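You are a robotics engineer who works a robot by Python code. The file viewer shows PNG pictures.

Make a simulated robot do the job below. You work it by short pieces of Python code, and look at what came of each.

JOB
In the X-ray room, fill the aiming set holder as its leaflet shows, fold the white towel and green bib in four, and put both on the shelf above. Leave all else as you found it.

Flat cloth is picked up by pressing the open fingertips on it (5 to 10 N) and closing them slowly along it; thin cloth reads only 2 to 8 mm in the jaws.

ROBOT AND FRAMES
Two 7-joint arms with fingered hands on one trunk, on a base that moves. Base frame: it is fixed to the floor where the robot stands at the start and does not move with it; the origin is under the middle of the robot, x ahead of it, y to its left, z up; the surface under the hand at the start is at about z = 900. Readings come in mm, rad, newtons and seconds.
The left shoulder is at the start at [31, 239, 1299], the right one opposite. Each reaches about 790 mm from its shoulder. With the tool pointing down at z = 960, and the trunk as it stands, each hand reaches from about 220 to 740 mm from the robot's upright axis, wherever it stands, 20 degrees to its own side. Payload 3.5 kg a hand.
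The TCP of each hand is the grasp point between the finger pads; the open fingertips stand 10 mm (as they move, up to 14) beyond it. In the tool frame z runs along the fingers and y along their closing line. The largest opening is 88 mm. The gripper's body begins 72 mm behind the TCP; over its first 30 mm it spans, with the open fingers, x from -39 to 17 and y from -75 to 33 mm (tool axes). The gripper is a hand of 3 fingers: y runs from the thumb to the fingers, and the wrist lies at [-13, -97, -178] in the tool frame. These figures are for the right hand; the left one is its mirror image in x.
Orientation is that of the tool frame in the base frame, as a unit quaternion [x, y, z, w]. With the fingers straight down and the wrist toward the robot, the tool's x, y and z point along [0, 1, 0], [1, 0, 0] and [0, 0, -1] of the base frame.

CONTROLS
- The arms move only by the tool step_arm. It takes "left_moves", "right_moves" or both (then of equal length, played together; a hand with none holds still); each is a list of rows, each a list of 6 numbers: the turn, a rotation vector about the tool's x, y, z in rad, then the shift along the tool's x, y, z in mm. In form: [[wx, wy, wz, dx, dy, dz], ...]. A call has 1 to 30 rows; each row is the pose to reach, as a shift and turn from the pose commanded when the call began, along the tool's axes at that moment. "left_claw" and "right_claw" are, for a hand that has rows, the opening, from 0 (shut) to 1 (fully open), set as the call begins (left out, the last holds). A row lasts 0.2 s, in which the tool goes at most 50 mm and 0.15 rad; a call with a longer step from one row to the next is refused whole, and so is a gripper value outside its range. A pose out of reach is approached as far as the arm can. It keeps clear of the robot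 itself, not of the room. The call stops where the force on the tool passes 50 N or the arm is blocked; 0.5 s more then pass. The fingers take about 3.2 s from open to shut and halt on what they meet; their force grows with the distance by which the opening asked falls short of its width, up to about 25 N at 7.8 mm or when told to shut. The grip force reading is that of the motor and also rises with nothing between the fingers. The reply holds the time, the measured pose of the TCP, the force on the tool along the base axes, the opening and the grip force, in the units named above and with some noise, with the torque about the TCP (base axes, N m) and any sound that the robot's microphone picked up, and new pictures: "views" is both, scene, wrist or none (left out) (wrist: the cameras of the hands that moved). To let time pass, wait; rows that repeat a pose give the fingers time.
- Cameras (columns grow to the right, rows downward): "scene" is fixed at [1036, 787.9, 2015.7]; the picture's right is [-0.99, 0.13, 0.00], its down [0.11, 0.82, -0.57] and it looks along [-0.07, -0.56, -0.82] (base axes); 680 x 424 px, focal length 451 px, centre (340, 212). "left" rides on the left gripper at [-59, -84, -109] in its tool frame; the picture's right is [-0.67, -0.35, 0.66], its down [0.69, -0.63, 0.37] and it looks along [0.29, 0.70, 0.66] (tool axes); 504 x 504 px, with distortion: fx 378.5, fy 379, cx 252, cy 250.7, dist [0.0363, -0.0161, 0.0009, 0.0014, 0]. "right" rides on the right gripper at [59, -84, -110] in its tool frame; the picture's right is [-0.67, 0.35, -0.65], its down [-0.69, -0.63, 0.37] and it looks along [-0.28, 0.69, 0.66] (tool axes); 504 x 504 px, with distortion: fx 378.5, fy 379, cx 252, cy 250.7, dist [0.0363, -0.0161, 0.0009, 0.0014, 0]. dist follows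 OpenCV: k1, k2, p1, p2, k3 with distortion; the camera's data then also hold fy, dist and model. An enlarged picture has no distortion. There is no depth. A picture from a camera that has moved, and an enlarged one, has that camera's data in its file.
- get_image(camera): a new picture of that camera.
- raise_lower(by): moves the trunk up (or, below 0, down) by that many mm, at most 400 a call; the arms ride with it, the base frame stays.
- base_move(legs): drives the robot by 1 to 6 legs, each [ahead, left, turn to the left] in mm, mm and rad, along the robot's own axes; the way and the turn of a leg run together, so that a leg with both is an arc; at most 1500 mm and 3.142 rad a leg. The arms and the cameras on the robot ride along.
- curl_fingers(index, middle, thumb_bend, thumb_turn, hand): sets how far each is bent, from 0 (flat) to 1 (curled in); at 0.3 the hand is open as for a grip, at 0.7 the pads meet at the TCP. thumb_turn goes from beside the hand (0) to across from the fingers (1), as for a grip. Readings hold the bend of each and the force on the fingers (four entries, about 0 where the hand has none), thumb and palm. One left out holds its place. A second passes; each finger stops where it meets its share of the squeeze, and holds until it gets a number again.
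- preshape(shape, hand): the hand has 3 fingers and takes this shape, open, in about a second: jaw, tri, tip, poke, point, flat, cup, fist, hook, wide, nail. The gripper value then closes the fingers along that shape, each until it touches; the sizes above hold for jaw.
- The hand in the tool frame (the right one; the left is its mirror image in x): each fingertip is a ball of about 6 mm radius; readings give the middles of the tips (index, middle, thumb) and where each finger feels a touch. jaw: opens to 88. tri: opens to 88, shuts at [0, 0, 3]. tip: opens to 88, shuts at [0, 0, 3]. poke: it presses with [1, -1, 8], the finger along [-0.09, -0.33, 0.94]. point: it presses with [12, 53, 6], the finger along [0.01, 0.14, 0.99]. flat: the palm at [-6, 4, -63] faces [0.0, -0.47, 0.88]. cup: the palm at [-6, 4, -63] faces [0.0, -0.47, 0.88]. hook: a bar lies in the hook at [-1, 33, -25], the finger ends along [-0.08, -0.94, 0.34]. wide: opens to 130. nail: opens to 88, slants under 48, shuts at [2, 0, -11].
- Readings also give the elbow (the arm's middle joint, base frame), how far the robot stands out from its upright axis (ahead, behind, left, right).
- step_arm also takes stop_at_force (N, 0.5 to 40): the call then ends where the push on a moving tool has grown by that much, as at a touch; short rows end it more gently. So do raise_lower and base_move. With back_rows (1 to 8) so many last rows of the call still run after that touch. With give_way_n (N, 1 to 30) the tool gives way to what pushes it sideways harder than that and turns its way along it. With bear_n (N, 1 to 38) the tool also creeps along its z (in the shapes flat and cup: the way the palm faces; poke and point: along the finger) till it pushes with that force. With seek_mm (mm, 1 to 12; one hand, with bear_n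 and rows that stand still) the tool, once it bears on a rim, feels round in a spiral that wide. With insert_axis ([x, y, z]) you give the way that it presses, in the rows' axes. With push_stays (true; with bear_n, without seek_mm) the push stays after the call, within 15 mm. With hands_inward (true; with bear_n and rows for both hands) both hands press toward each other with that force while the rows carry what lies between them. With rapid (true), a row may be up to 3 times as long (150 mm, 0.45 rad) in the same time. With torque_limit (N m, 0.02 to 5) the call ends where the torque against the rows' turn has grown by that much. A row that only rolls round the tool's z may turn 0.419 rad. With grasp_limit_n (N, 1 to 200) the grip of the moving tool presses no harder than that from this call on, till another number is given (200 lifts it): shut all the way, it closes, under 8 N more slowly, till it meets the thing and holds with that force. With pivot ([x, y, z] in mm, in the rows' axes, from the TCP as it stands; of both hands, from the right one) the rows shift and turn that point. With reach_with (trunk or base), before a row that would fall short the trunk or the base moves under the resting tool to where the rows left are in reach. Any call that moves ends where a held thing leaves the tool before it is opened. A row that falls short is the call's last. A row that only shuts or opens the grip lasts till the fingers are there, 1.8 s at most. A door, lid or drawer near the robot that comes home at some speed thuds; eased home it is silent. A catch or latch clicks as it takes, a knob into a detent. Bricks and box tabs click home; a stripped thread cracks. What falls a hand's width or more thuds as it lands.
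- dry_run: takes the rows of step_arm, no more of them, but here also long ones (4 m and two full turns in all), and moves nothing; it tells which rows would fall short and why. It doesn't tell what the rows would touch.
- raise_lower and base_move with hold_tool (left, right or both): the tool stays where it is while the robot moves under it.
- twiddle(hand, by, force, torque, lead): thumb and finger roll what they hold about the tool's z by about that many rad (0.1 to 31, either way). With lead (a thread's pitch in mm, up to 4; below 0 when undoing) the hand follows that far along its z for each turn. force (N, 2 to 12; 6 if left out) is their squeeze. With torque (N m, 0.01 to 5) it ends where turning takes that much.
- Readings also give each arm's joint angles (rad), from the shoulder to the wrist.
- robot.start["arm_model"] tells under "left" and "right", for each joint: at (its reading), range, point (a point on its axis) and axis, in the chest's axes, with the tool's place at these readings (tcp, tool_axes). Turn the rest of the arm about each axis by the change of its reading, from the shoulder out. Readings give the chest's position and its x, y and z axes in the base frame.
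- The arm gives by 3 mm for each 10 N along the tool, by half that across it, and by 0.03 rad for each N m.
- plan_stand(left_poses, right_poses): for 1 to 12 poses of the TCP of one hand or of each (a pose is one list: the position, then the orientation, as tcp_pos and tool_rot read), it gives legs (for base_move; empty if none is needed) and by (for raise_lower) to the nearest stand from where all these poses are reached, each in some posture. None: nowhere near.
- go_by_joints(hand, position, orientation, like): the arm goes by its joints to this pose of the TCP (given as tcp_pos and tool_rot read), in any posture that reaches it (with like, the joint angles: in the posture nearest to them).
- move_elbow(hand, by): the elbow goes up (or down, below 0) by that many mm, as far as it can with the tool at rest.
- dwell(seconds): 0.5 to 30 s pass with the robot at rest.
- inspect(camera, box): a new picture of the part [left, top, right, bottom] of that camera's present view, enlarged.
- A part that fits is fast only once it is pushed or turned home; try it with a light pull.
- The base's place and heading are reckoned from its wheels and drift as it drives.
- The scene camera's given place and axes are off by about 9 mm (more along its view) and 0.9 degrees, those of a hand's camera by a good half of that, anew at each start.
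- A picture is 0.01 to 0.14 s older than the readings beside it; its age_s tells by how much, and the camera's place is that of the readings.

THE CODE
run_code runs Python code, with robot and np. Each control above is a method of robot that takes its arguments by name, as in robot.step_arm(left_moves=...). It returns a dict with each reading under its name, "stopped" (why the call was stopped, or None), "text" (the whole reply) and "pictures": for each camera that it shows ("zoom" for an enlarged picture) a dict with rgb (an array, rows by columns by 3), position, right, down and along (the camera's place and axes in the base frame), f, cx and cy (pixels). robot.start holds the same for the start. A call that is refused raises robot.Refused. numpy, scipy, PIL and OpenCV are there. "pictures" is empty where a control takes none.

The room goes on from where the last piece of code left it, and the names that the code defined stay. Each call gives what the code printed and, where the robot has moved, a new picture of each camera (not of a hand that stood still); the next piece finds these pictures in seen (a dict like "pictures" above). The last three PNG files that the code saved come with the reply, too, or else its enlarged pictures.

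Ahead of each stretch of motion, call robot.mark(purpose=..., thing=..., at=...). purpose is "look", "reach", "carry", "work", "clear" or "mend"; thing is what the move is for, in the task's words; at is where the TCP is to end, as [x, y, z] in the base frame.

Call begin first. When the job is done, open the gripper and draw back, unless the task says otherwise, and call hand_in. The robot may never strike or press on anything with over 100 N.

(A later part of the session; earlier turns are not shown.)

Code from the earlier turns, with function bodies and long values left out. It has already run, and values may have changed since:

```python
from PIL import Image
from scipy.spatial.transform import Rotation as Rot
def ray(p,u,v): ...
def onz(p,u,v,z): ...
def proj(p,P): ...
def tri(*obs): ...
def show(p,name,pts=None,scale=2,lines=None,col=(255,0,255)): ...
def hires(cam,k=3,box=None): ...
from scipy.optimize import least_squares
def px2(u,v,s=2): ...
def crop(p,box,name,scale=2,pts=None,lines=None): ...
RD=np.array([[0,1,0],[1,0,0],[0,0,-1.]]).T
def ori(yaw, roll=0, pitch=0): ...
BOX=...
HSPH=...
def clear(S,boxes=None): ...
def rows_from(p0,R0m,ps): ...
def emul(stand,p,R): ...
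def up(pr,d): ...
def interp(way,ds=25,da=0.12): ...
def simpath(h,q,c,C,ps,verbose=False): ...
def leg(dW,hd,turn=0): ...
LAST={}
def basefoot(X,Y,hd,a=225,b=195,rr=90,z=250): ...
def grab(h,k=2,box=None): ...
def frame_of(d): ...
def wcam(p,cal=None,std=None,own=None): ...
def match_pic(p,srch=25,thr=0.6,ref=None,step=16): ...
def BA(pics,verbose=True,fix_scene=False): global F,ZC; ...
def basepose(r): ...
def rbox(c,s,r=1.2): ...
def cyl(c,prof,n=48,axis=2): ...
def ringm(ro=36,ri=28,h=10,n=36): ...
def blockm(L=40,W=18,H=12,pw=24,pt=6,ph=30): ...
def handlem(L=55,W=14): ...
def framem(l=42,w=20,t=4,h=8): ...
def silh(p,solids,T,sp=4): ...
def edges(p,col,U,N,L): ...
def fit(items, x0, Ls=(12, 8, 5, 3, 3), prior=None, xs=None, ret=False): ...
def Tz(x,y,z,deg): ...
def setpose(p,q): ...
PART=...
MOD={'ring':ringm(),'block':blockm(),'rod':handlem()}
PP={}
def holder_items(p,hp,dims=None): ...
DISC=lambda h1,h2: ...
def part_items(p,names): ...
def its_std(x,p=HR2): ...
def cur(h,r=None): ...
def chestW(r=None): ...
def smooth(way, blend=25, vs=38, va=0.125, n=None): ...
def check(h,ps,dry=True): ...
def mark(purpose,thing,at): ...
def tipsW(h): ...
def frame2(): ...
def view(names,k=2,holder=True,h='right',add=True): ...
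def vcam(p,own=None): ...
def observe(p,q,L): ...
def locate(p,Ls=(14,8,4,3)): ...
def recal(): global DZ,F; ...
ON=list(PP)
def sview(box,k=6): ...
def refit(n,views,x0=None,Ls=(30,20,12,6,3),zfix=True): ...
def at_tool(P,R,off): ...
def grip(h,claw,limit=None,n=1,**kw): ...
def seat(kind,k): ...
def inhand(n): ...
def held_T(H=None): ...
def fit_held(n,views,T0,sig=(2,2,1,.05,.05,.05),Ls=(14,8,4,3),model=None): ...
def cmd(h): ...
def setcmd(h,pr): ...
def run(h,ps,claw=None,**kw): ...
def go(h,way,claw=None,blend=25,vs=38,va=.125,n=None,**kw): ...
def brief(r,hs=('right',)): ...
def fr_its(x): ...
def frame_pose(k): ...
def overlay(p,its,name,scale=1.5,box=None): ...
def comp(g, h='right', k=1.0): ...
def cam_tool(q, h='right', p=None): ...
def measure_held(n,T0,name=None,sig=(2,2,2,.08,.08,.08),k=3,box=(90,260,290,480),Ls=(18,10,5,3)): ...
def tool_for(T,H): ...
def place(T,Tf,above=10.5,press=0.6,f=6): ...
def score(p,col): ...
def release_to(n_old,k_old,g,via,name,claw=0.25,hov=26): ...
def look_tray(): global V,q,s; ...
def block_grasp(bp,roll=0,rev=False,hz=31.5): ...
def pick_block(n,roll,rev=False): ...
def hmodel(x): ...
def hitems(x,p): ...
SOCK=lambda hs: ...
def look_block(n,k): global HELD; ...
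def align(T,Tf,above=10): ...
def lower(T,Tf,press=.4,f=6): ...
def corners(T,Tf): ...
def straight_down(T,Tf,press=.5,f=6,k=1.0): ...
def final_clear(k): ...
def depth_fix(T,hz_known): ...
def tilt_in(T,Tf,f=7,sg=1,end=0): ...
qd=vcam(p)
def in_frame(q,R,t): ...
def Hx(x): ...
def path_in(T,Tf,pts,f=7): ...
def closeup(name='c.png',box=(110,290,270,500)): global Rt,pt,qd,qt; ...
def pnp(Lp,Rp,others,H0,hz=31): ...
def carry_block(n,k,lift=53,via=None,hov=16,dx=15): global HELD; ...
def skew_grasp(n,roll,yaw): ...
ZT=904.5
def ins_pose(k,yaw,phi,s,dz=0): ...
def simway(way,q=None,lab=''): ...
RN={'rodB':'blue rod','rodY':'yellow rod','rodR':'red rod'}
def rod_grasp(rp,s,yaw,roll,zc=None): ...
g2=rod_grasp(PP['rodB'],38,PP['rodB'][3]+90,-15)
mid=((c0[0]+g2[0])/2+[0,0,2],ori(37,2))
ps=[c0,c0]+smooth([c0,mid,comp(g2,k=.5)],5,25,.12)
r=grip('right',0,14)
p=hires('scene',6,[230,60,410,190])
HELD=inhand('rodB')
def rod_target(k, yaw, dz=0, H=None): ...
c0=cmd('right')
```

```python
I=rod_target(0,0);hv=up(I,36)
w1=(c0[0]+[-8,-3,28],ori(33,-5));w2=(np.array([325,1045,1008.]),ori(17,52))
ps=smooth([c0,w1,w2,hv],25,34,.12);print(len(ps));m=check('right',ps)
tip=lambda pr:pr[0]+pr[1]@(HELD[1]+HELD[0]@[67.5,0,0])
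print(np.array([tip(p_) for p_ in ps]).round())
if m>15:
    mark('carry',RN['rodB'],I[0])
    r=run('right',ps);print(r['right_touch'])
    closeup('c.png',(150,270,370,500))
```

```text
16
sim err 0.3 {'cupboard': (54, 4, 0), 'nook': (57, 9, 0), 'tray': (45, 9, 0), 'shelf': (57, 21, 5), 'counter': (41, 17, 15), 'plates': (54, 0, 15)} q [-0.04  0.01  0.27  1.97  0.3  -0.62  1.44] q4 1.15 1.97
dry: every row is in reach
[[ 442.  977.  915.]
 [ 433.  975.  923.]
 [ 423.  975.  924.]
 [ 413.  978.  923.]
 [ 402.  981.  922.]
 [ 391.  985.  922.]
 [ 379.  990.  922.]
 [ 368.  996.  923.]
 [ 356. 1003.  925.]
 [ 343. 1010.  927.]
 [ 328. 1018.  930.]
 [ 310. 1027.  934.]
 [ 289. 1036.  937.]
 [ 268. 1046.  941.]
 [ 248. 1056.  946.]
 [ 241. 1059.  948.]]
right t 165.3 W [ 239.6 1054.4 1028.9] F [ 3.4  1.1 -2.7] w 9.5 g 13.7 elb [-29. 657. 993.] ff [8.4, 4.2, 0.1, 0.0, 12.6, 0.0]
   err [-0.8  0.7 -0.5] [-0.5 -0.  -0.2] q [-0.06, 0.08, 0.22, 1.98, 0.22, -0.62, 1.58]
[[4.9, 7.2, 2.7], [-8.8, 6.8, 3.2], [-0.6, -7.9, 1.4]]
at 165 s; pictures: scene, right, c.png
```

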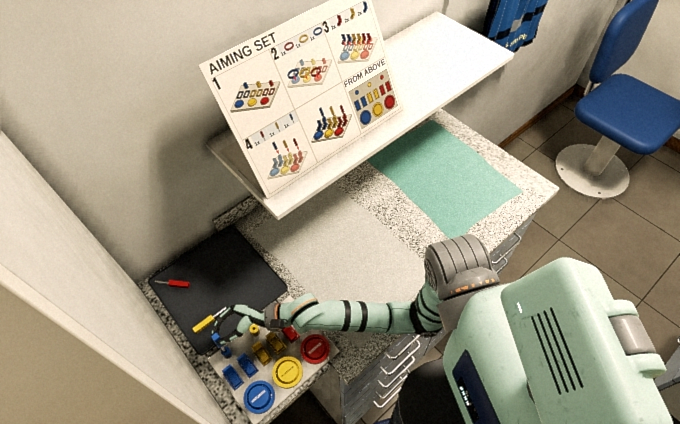

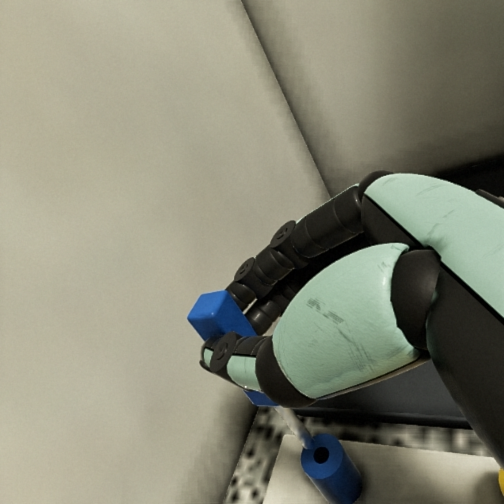

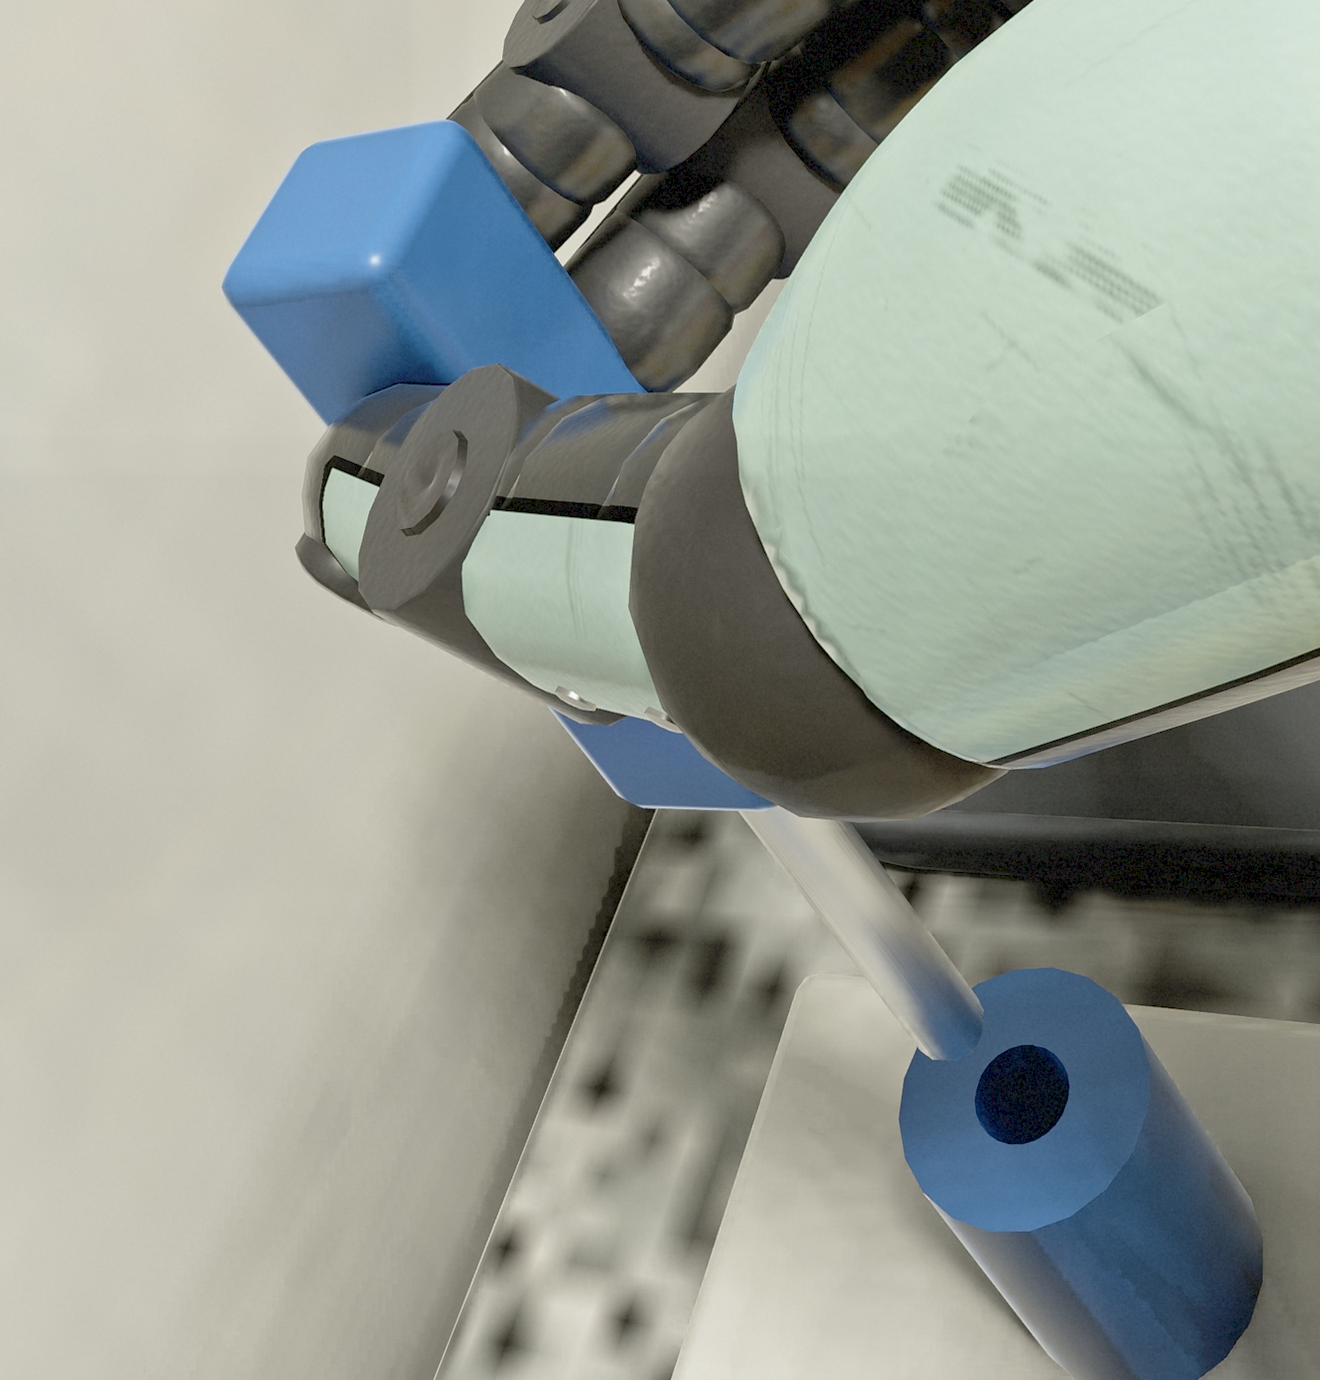

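```python
def fit_rod(n,q,T0,edge,tippt,Ls=(14,8,4,3),sig=(2,2,2,.08,.08,.08)):
    col=PART[n][0];mod=MOD['rod']
    def T(x): return Rot.from_rotvec(x[3:]).as_matrix()@T0[0],T0[1]+x[:3]
    rays=[ray(q,*e) for e in edge]
    th=np.linspace(0,2*np.pi,36);ring=lambda xx,rr:np.c_[np.full(36,xx),rr*np.cos(th),rr*np.sin(th)]
    end=np.vstack([ring(66.3,3),ring(67.5,2.0)])
    def prior(y):
        R,t=T(y);a=R[:,0];r=[]
        for o,d in rays:
            nn=np.cross(d,a);nn/=np.linalg.norm(nn);r.append((abs((t-o)@nn)-3.0)/0.012)
        if tippt is not None:
            uv=proj(q,end@R.T+t);ax=np.diff(proj(q,[t+a*60,t+a*67]),axis=0)[0];ax/=np.linalg.norm(ax)
            r.append(((uv@ax).max()-np.array(tippt)@ax)*2)
        return np.r_[r,y/np.array(sig)]
    x=np.zeros(6)
    for L in Ls:
        P,N,U=silh(q,mod,T(x));off,ok=edges(q,col,U,N,L);P,N,U=P[ok],N[ok],U[ok]+off[ok,None]*N[ok]
        def res(y):
            R,t=T(y);e=((proj(q,P@R.T+t)-U)*N).sum(1);f=max(.8,L/3.5)
            return np.r_[np.sign(e)*f*np.sqrt(np.log1p((e/f)**2)),prior(y)]
        so=least_squares(res,x,x_scale=[1,1,1,.02,.02,.02],max_nfev=20);x=so.x
    R,t=T(x);print('rod shift',x[:3].round(2),'rot',np.degrees(x[3:]).round(1),'n',len(P),'med',np.median(abs(so.fun)).round(2),'pin res',prior(x)[:len(rays)+1].round(1))
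    with np.printoptions(precision=2): print('tip',t+R[:,0]*67.5,'axis tilt deg',np.degrees(R[:2,0]))
    return R,t
def pinlines(T):
    th=np.linspace(0,2*np.pi,25);ring=lambda xx,rr:np.c_[np.full(25,xx),rr*np.cos(th),rr*np.sin(th)]
    return [L@T[0].T+T[1] for L in (ring(66.3,3),ring(67.5,2),ring(45,3))]
def circ(P,rr):
    th=np.linspace(0,2*np.pi,37);return np.c_[P[0]+rr*np.cos(th),P[1]+rr*np.sin(th),np.full(37,P[2])]
T=fit_rod('rodB',qd,held_T(),[(742,813),(914,1041),(851,823),(979,998)],(962,1056))
hole=onz(qd,1022,1094,939.5);print('hole',hole)
show(qd,'a.png',scale=1,lines=pinlines(T)+[circ(hole,4),circ(hole,10.5)])
s=sview([195,295,265,365],6);show(s,'b.png',scale=2.5,lines=pinlines(T)+[circ(hole,4),circ(hole,10.5)])
```

```text
rod shift [ 0.6  1.6 -0. ] rot [ 0.2 -0.6  0.2] n 259 med 0.5 pin res [-0.8  7.3  3.1  4.9  3.4]
tip [ 241.66 1060.7   947.23] axis tilt deg [ 0.62 -0.28]
hole [ 241.3 1058.2  939.5]
at 165 s; pictures: a.png, b.png
```

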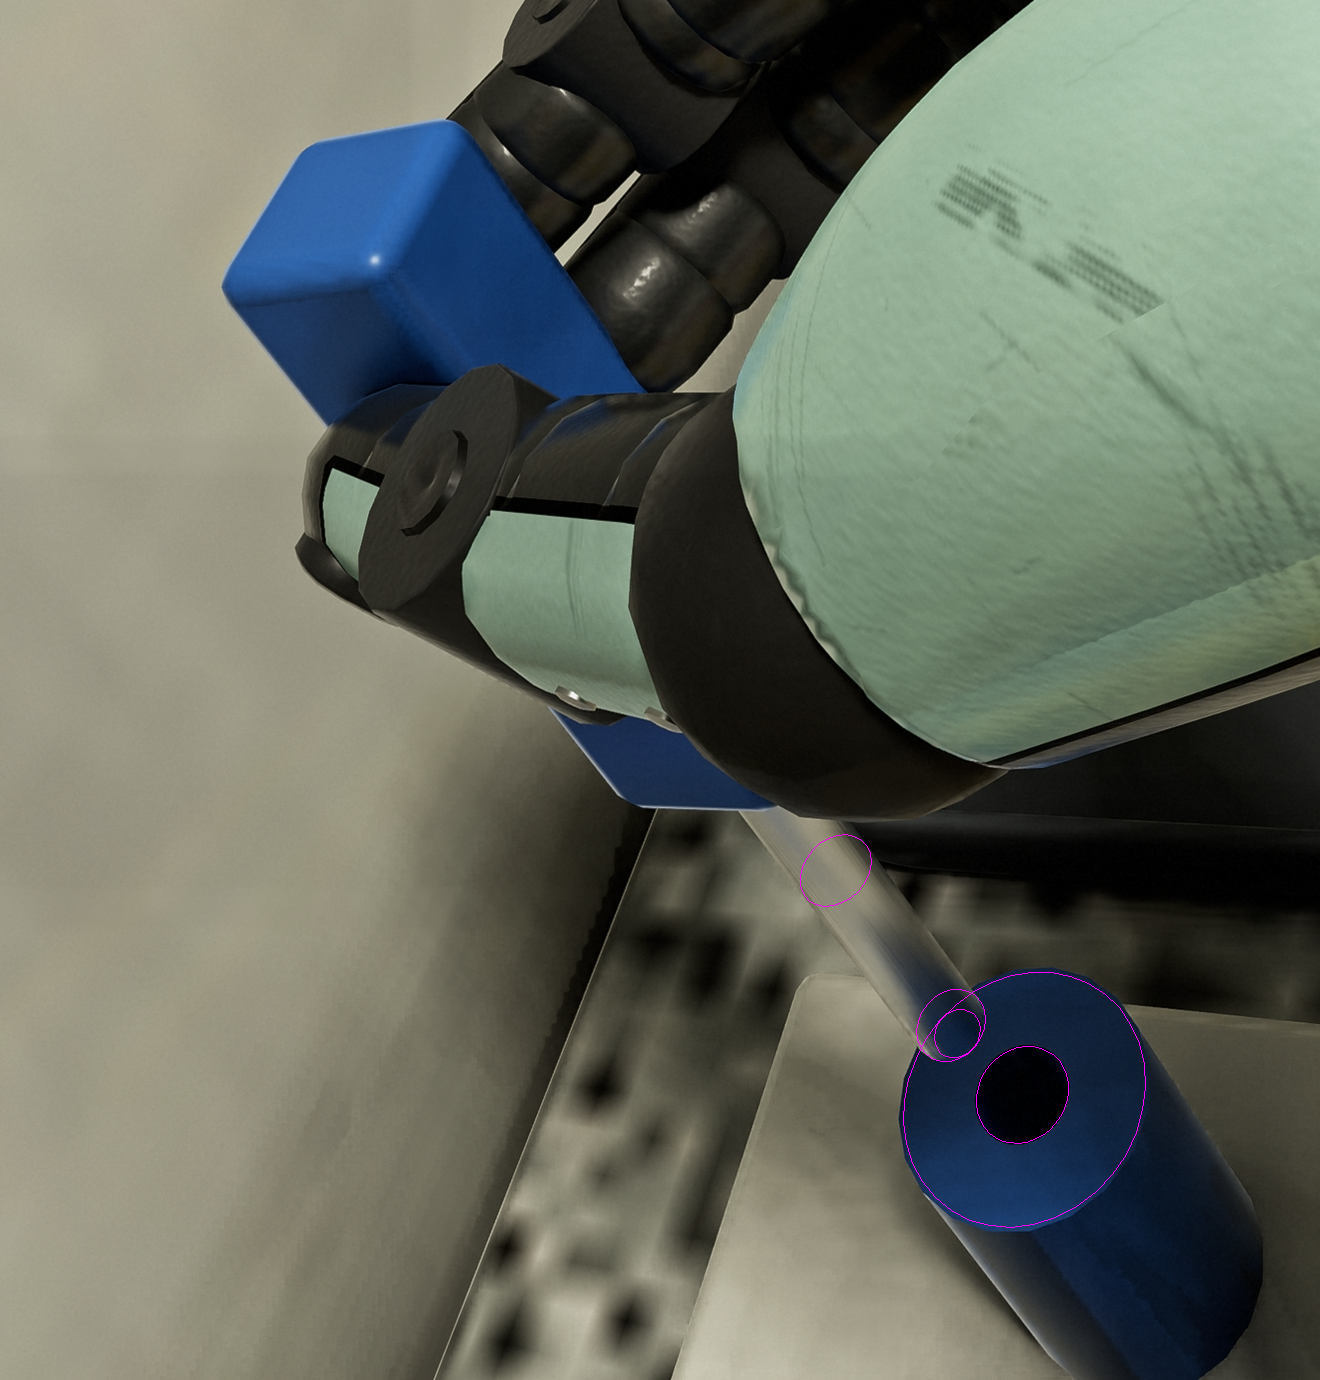

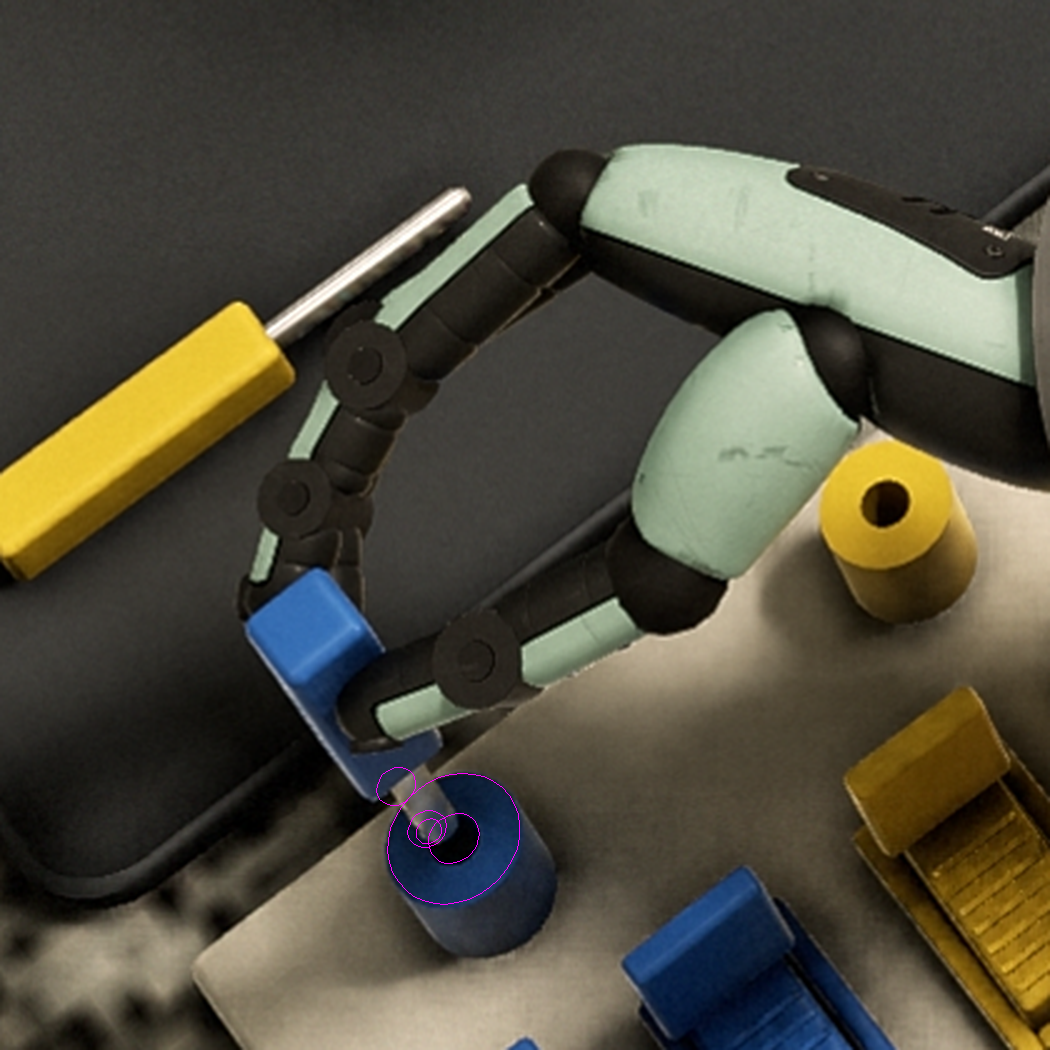

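```python
crop(s,[130,290,230,390],'b.png',10)
Pt,e=tri((qd,956,1033),(s,*px2(441,826,2.5)));print('tip',Pt,e)
Ph,e=tri((qd,1022,1094),(s,*px2(454,838,2.5)));print('hole',Ph,e)
Pu,e=tri((qd,343,208),(s,*px2(306,626,2.5)));print('top',Pu,e,np.linalg.norm(Pu-Pt))
print(onz(s,*px2(441,826,2.5),947.5),onz(s,*px2(306,626,2.5),1042.5))
```

```text
tip [ 239.8 1058.8  950.6] [0.1, 0.1]
hole [ 241.3 1058.2  939.6] [0.0, 0.0]
top [ 238.5 1058.4 1043. ] [0.1, 0.1] 92.38601248077241
[ 241.  1058.8  947.5] [ 238.8 1058.3 1042.5]
at 165 s; pictures: b.png
```

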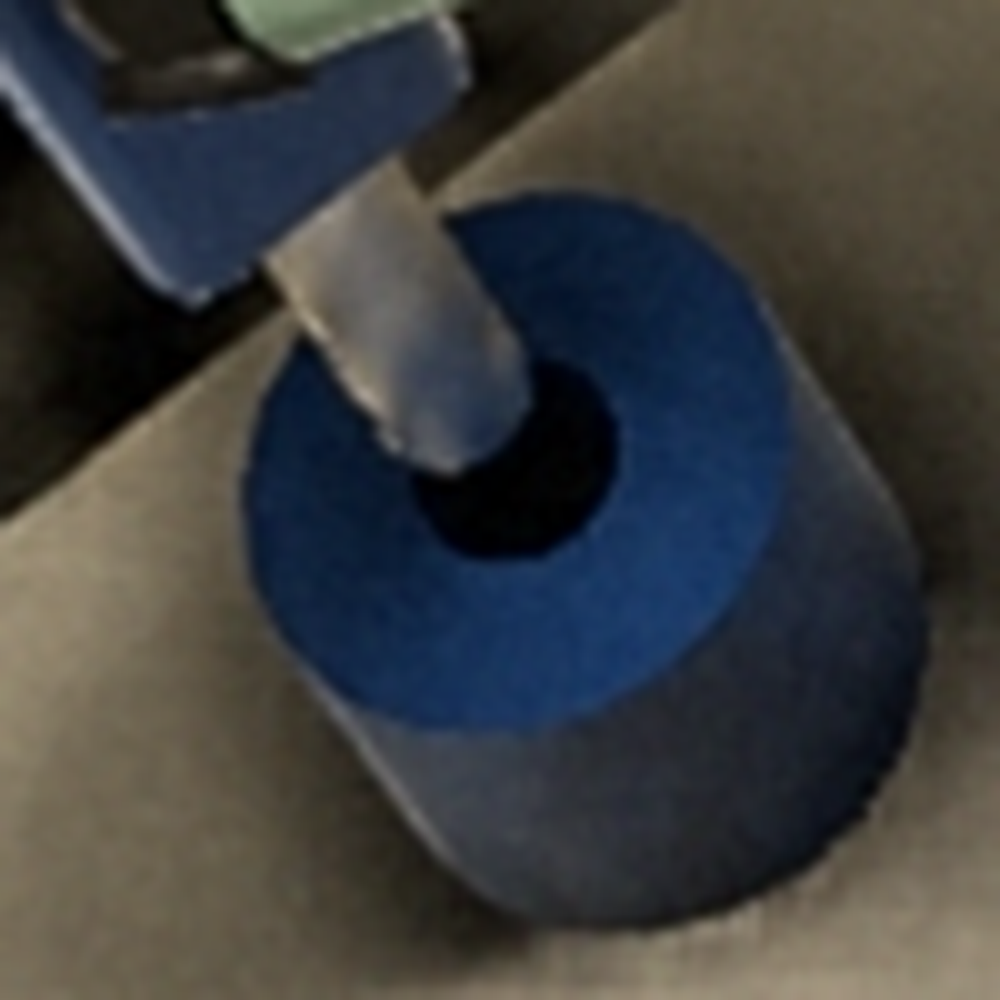

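```python
def rod_insert(tipP,topP,hole,extra=0.5,limit=6):
    # tipP: lowest point of pin, topP: centre of the handle's top
    a=np.array(topP)-tipP;a/=np.linalg.norm(a);Rc=Rot.from_rotvec(np.cross(a,[0,0,1.])).as_matrix()
    pc,Rm=cmd('right');P=np.array([hole[0],hole[1],0.])
    def pose_(z): return (P+[0,0,z]+Rc@(pc-tipP),Rc@Rm)
    zs=[min(tipP[2]-1,944),941.5,938.5,934,929,924,919.5,915.5,913,911.8+extra]
    ps=[pose_(z) for z in zs];check('right',ps,False)
    r=run('right',ps,stop_at_force=limit);print(r['right_touch']);return r
r=rod_insert(np.array([240.3,1058.8,948.0]),np.array([238.6,1058.4,1043]),[241.3,1058.2])
closeup('c.png',(150,270,370,500))
```

```text
sim err 0.3 {'counter': (31, 18, 9), 'plates': (20, 0, 9), 'sockets': (42, 0, 9), 'blocks': (48, 3, 9), 'holder': (57, 21, 9)} q [-0.07  0.09  0.21  1.86  0.2  -0.49  1.56] q4 1.86 1.95
right t 167.4 W [ 241.6 1053.4  993.6] F [ 2.9  3.1 -1.6] w 9.4 g 13.9 elb [-17. 642. 995.] ff [7.9, 5.0, 0.1, 0.0, 12.7, 0.0]
   err [-1.2  0.  -0.1] [-0.4 -0.3 -0.1] q [-0.09, 0.14, 0.16, 1.87, 0.09, -0.49, 1.71]
[[4.4, 7.2, 3.0], [-9.4, 6.8, 2.6], [1.3, -7.0, 2.7]]
at 167 s; pictures: scene, right, c.png
```

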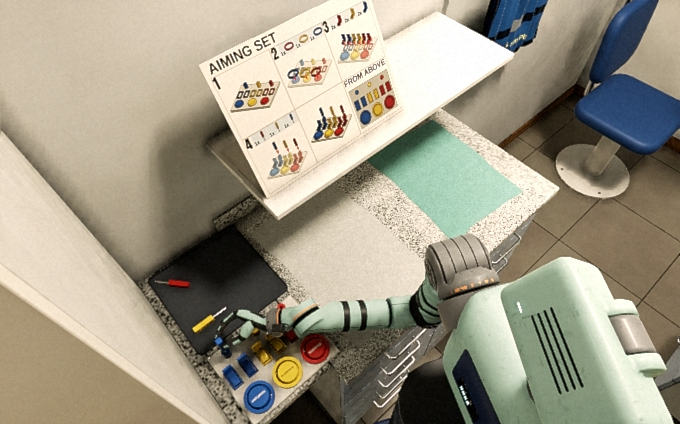

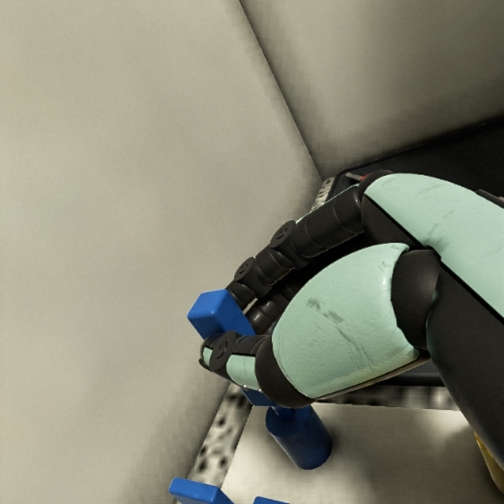

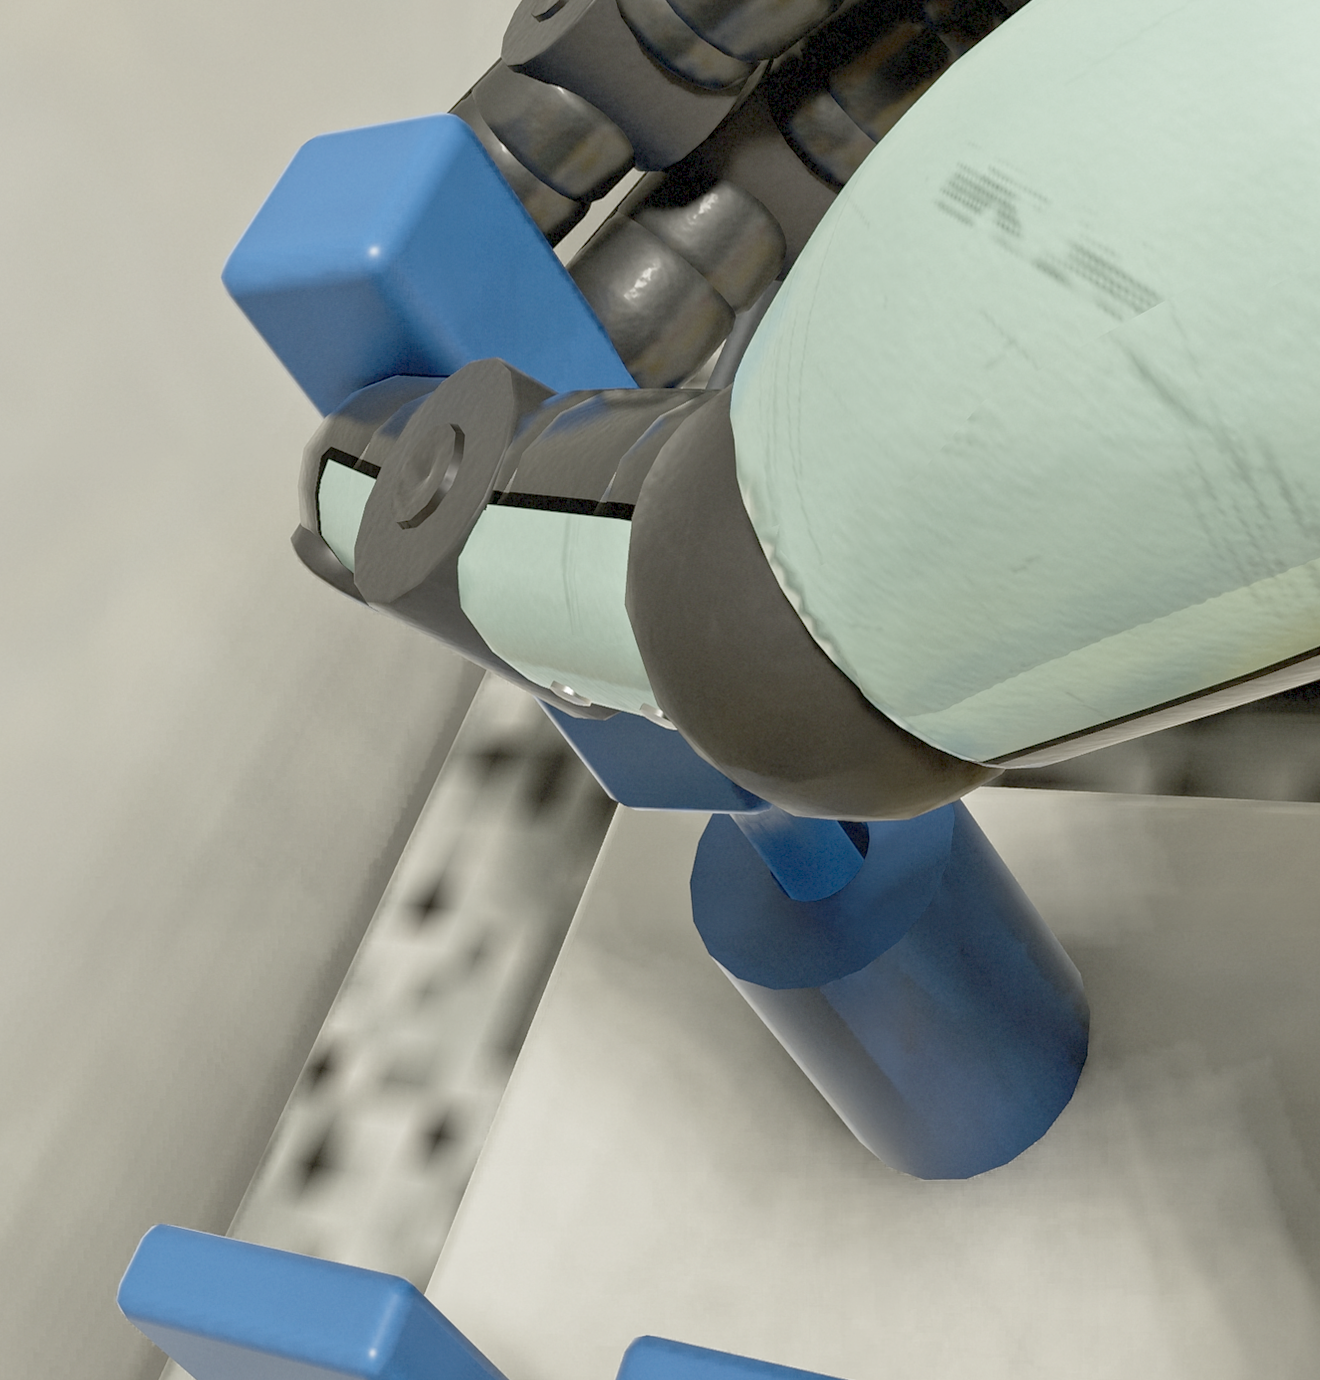

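```python
print(HSPH)
BOX['rodB']=([232,1049,940],[251,1068,1009])
c,C=chestW();q0=np.array(LAST['r']['right_joint angles']);c0=cmd('right')
g1=rod_grasp(PP['rodY'],22,2,19);print(g1[0])
b=(c0[0]+[0,-27,8],c0[1]);w=(np.array([315,1015,1010.]),ori(2,52))
way=[c0,b,w,up(g1,26)]
q=simway(way,lab='to yellow');q=simway([up(g1,26),g1],q,'down')
for rp2 in ([400,975,911.2,-88],[390,965,911.2,-88],[400,985,911.2,-75],[380,975,911.2,-65]):
    yw=rp2[3]+90
    g1b=rod_grasp(rp2,22,yw,19);g2=rod_grasp(rp2,38,yw,-15);print(rp2)
    q1=simway([g1,up(g1,6),up(g1b,6),g1b],q,'  move');q1=simway([g1b,g2],q1,'  regrip')
    I=rod_target(1,0)
    q1=simway([g2,(g2[0]+[-5,-3,30],ori(yw,-3)),(np.array([325,975,1010.]),ori(yw/2,54)),up(I,36)],q1,'  lift');q1=simway([up(I,36),I],q1,'  ins')
```

```text
[[ -13.  -48. -113.   36.]
 [ -13.  -64. -134.   38.]
 [ -13.  -80. -156.   42.]
 [ -13.  -97. -178.   54.]
 [  65.  -98. -123.   23.]
 [  -4.    8.  -70.   21.]
 [  -7.  -12.  -85.   22.]
 [ -10.  -32. -100.   24.]
 [   0.  -38.  -72.   19.]
 [   0.  -38.  -50.   14.]]
[ 348.4 1056.5  917.7]
to yellow 0.0 {'plates': (23, 0, 0)} margins [1.03 0.56 2.39 0.57 2.33 1.35 1.23] elbow [ 134.  726. 1065.]
down 0.2 {'rodB': (24, 4, 2)} margins [1.52 0.94 2.52 1.07 2.37 1.38 1.28] elbow [ 131.  724. 1062.]
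[400, 975, 911.2, -88]
  move 0.2 {'rodB': (29, 4, 0)} margins [1.34 0.95 2.5  1.04 2.25 1.42 1.29] elbow [ 149.  656. 1072.]
  regrip 0.3 {'rodB': (27, 4, 6)} margins [1.36 1.02 2.43 1.04 2.26 1.05 1.41] elbow [ 160.  768. 1103.]
  lift 0.0 {'rodB': (28, 4, 0)} margins [0.85 0.62 2.29 0.4  2.19 1.04 1.3 ] elbow [ -27.  568. 1009.]
  ins 0.4 {'plates': (18, 0, 2)} margins [0.84 0.61 2.34 0.43 2.55 2.37 1.39] elbow [ -33.  568. 1008.]
[390, 965, 911.2, -88]
  move 0.2 {'rodB': (29, 4, 0)} margins [1.3  0.95 2.49 0.98 2.25 1.42 1.29] elbow [ 144.  643. 1068.]
  regrip 0.3 {'rodB': (16, 4, 6)} margins [1.31 1.02 2.44 1.   2.25 0.99 1.39] elbow [ 156.  754. 1093.]
  lift 0.0 {'rodB': (19, 4, 0)} margins [0.85 0.62 2.29 0.4  2.19 0.99 1.3 ] elbow [ -27.  568. 1009.]
  ins 0.4 {'plates': (18, 0, 2)} margins [0.84 0.61 2.34 0.43 2.55 2.37 1.39] elbow [ -33.  568. 1008.]
[400, 985, 911.2, -75]
  move 0.3 {'rodB': (29, 4, 0)} margins [1.35 0.96 2.53 1.08 2.09 1.43 1.3 ] elbow [ 166.  649. 1089.]
  regrip 0.4 {'rodB': (6, 4, 6)} margins [1.37 1.09 2.34 1.13 2.1  1.19 1.61] elbow [ 169.  746. 1105.]
  lift 0.1 {'rodB': (10, 4, 0)} margins [0.86 0.56 2.27 0.39 2.09 1.19 1.46] elbow [ -39.  579. 1004.]
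  ins 0.4 {'plates': (18, 0, 2)} margins [0.85 0.56 2.3  0.43 2.45 2.36 1.52] elbow [ -43.  576. 1005.]
[380, 975, 911.2, -65]
  move 0.1 {'rodB': (29, 4, 0)} margins [1.28 0.96 2.53 1.03 1.94 1.44 1.31] elbow [ 169.  625. 1097.]
  regrip 0.3 {'rodB': (-2, 4, 6)} margins [1.3  1.16 2.31 1.05 1.96 1.23 1.69] elbow [ 174.  707. 1099.]
  lift 0.1 {'rodB': (7, 4, 0), 'shelf': (31, 3, 7)} margins [0.87 0.52 2.25 0.39 1.98 1.24 1.56] elbow [ -47.  587. 1002.]
  ins 0.0 {'plates': (18, 0, 2)} margins [0.85 0.52 2.28 0.43 2.39 2.34 1.6 ] elbow [ -49.  582. 1003.]
at 167 s; pictures: none, as the robot has not moved
```

```python
mark('clear',RN['rodB'],b[0])
r=grip('right',0.33)
mark('reach',RN['rodY'],g1[0])
r=go('right',[b,w,up(g1,24)],blend=20,vs=34)
ON[:]=[n for n in ON if n!='rodB']
s=sview([135,215,345,424],3);overlay(s,part_items(None,['rodY','rodR']),'b.png',1.6)
closeup('c.png',(60,260,380,504))
x=refit('rodY',[qd]);overlay(qd,part_items(None,['rodY']),'a.png',.6)
```

```text
right t 168.8 W [ 241.7 1053.4  993.6] F [ 2.8  3.1 -1.5] w 28.2 g 0.1 elb [-17. 642. 995.] ff [0.0, 0.1, 0.0, 0.0, 0.0, 0.0]
   tips [[5.0, 21.7, 4.4], [-9.0, 21.3, 3.8], [1.0, -21.1, 3.0]]
right t 171.3 W [ 347.8 1056.   941. ] F [2.8 2.6 0. ] w 28.4 g 0.0 elb [ 129.  727. 1061.] ff [0.2, 0.0, 0.1, 0.0, 0.0, 0.1]
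   err [-0.6 -0.5 -0.7] [-0.3  0.   0.1] q [0.37, 0.52, 0.01, 1.47, 0.5, -1.53, 1.7]
rodY [ 347.9 1062.   911.   -89.7] -> [ 349.  1062.4  908.7  -90. ] ([323], 0.09)
at 171 s; pictures: scene, right, b.png, c.png, a.png
```

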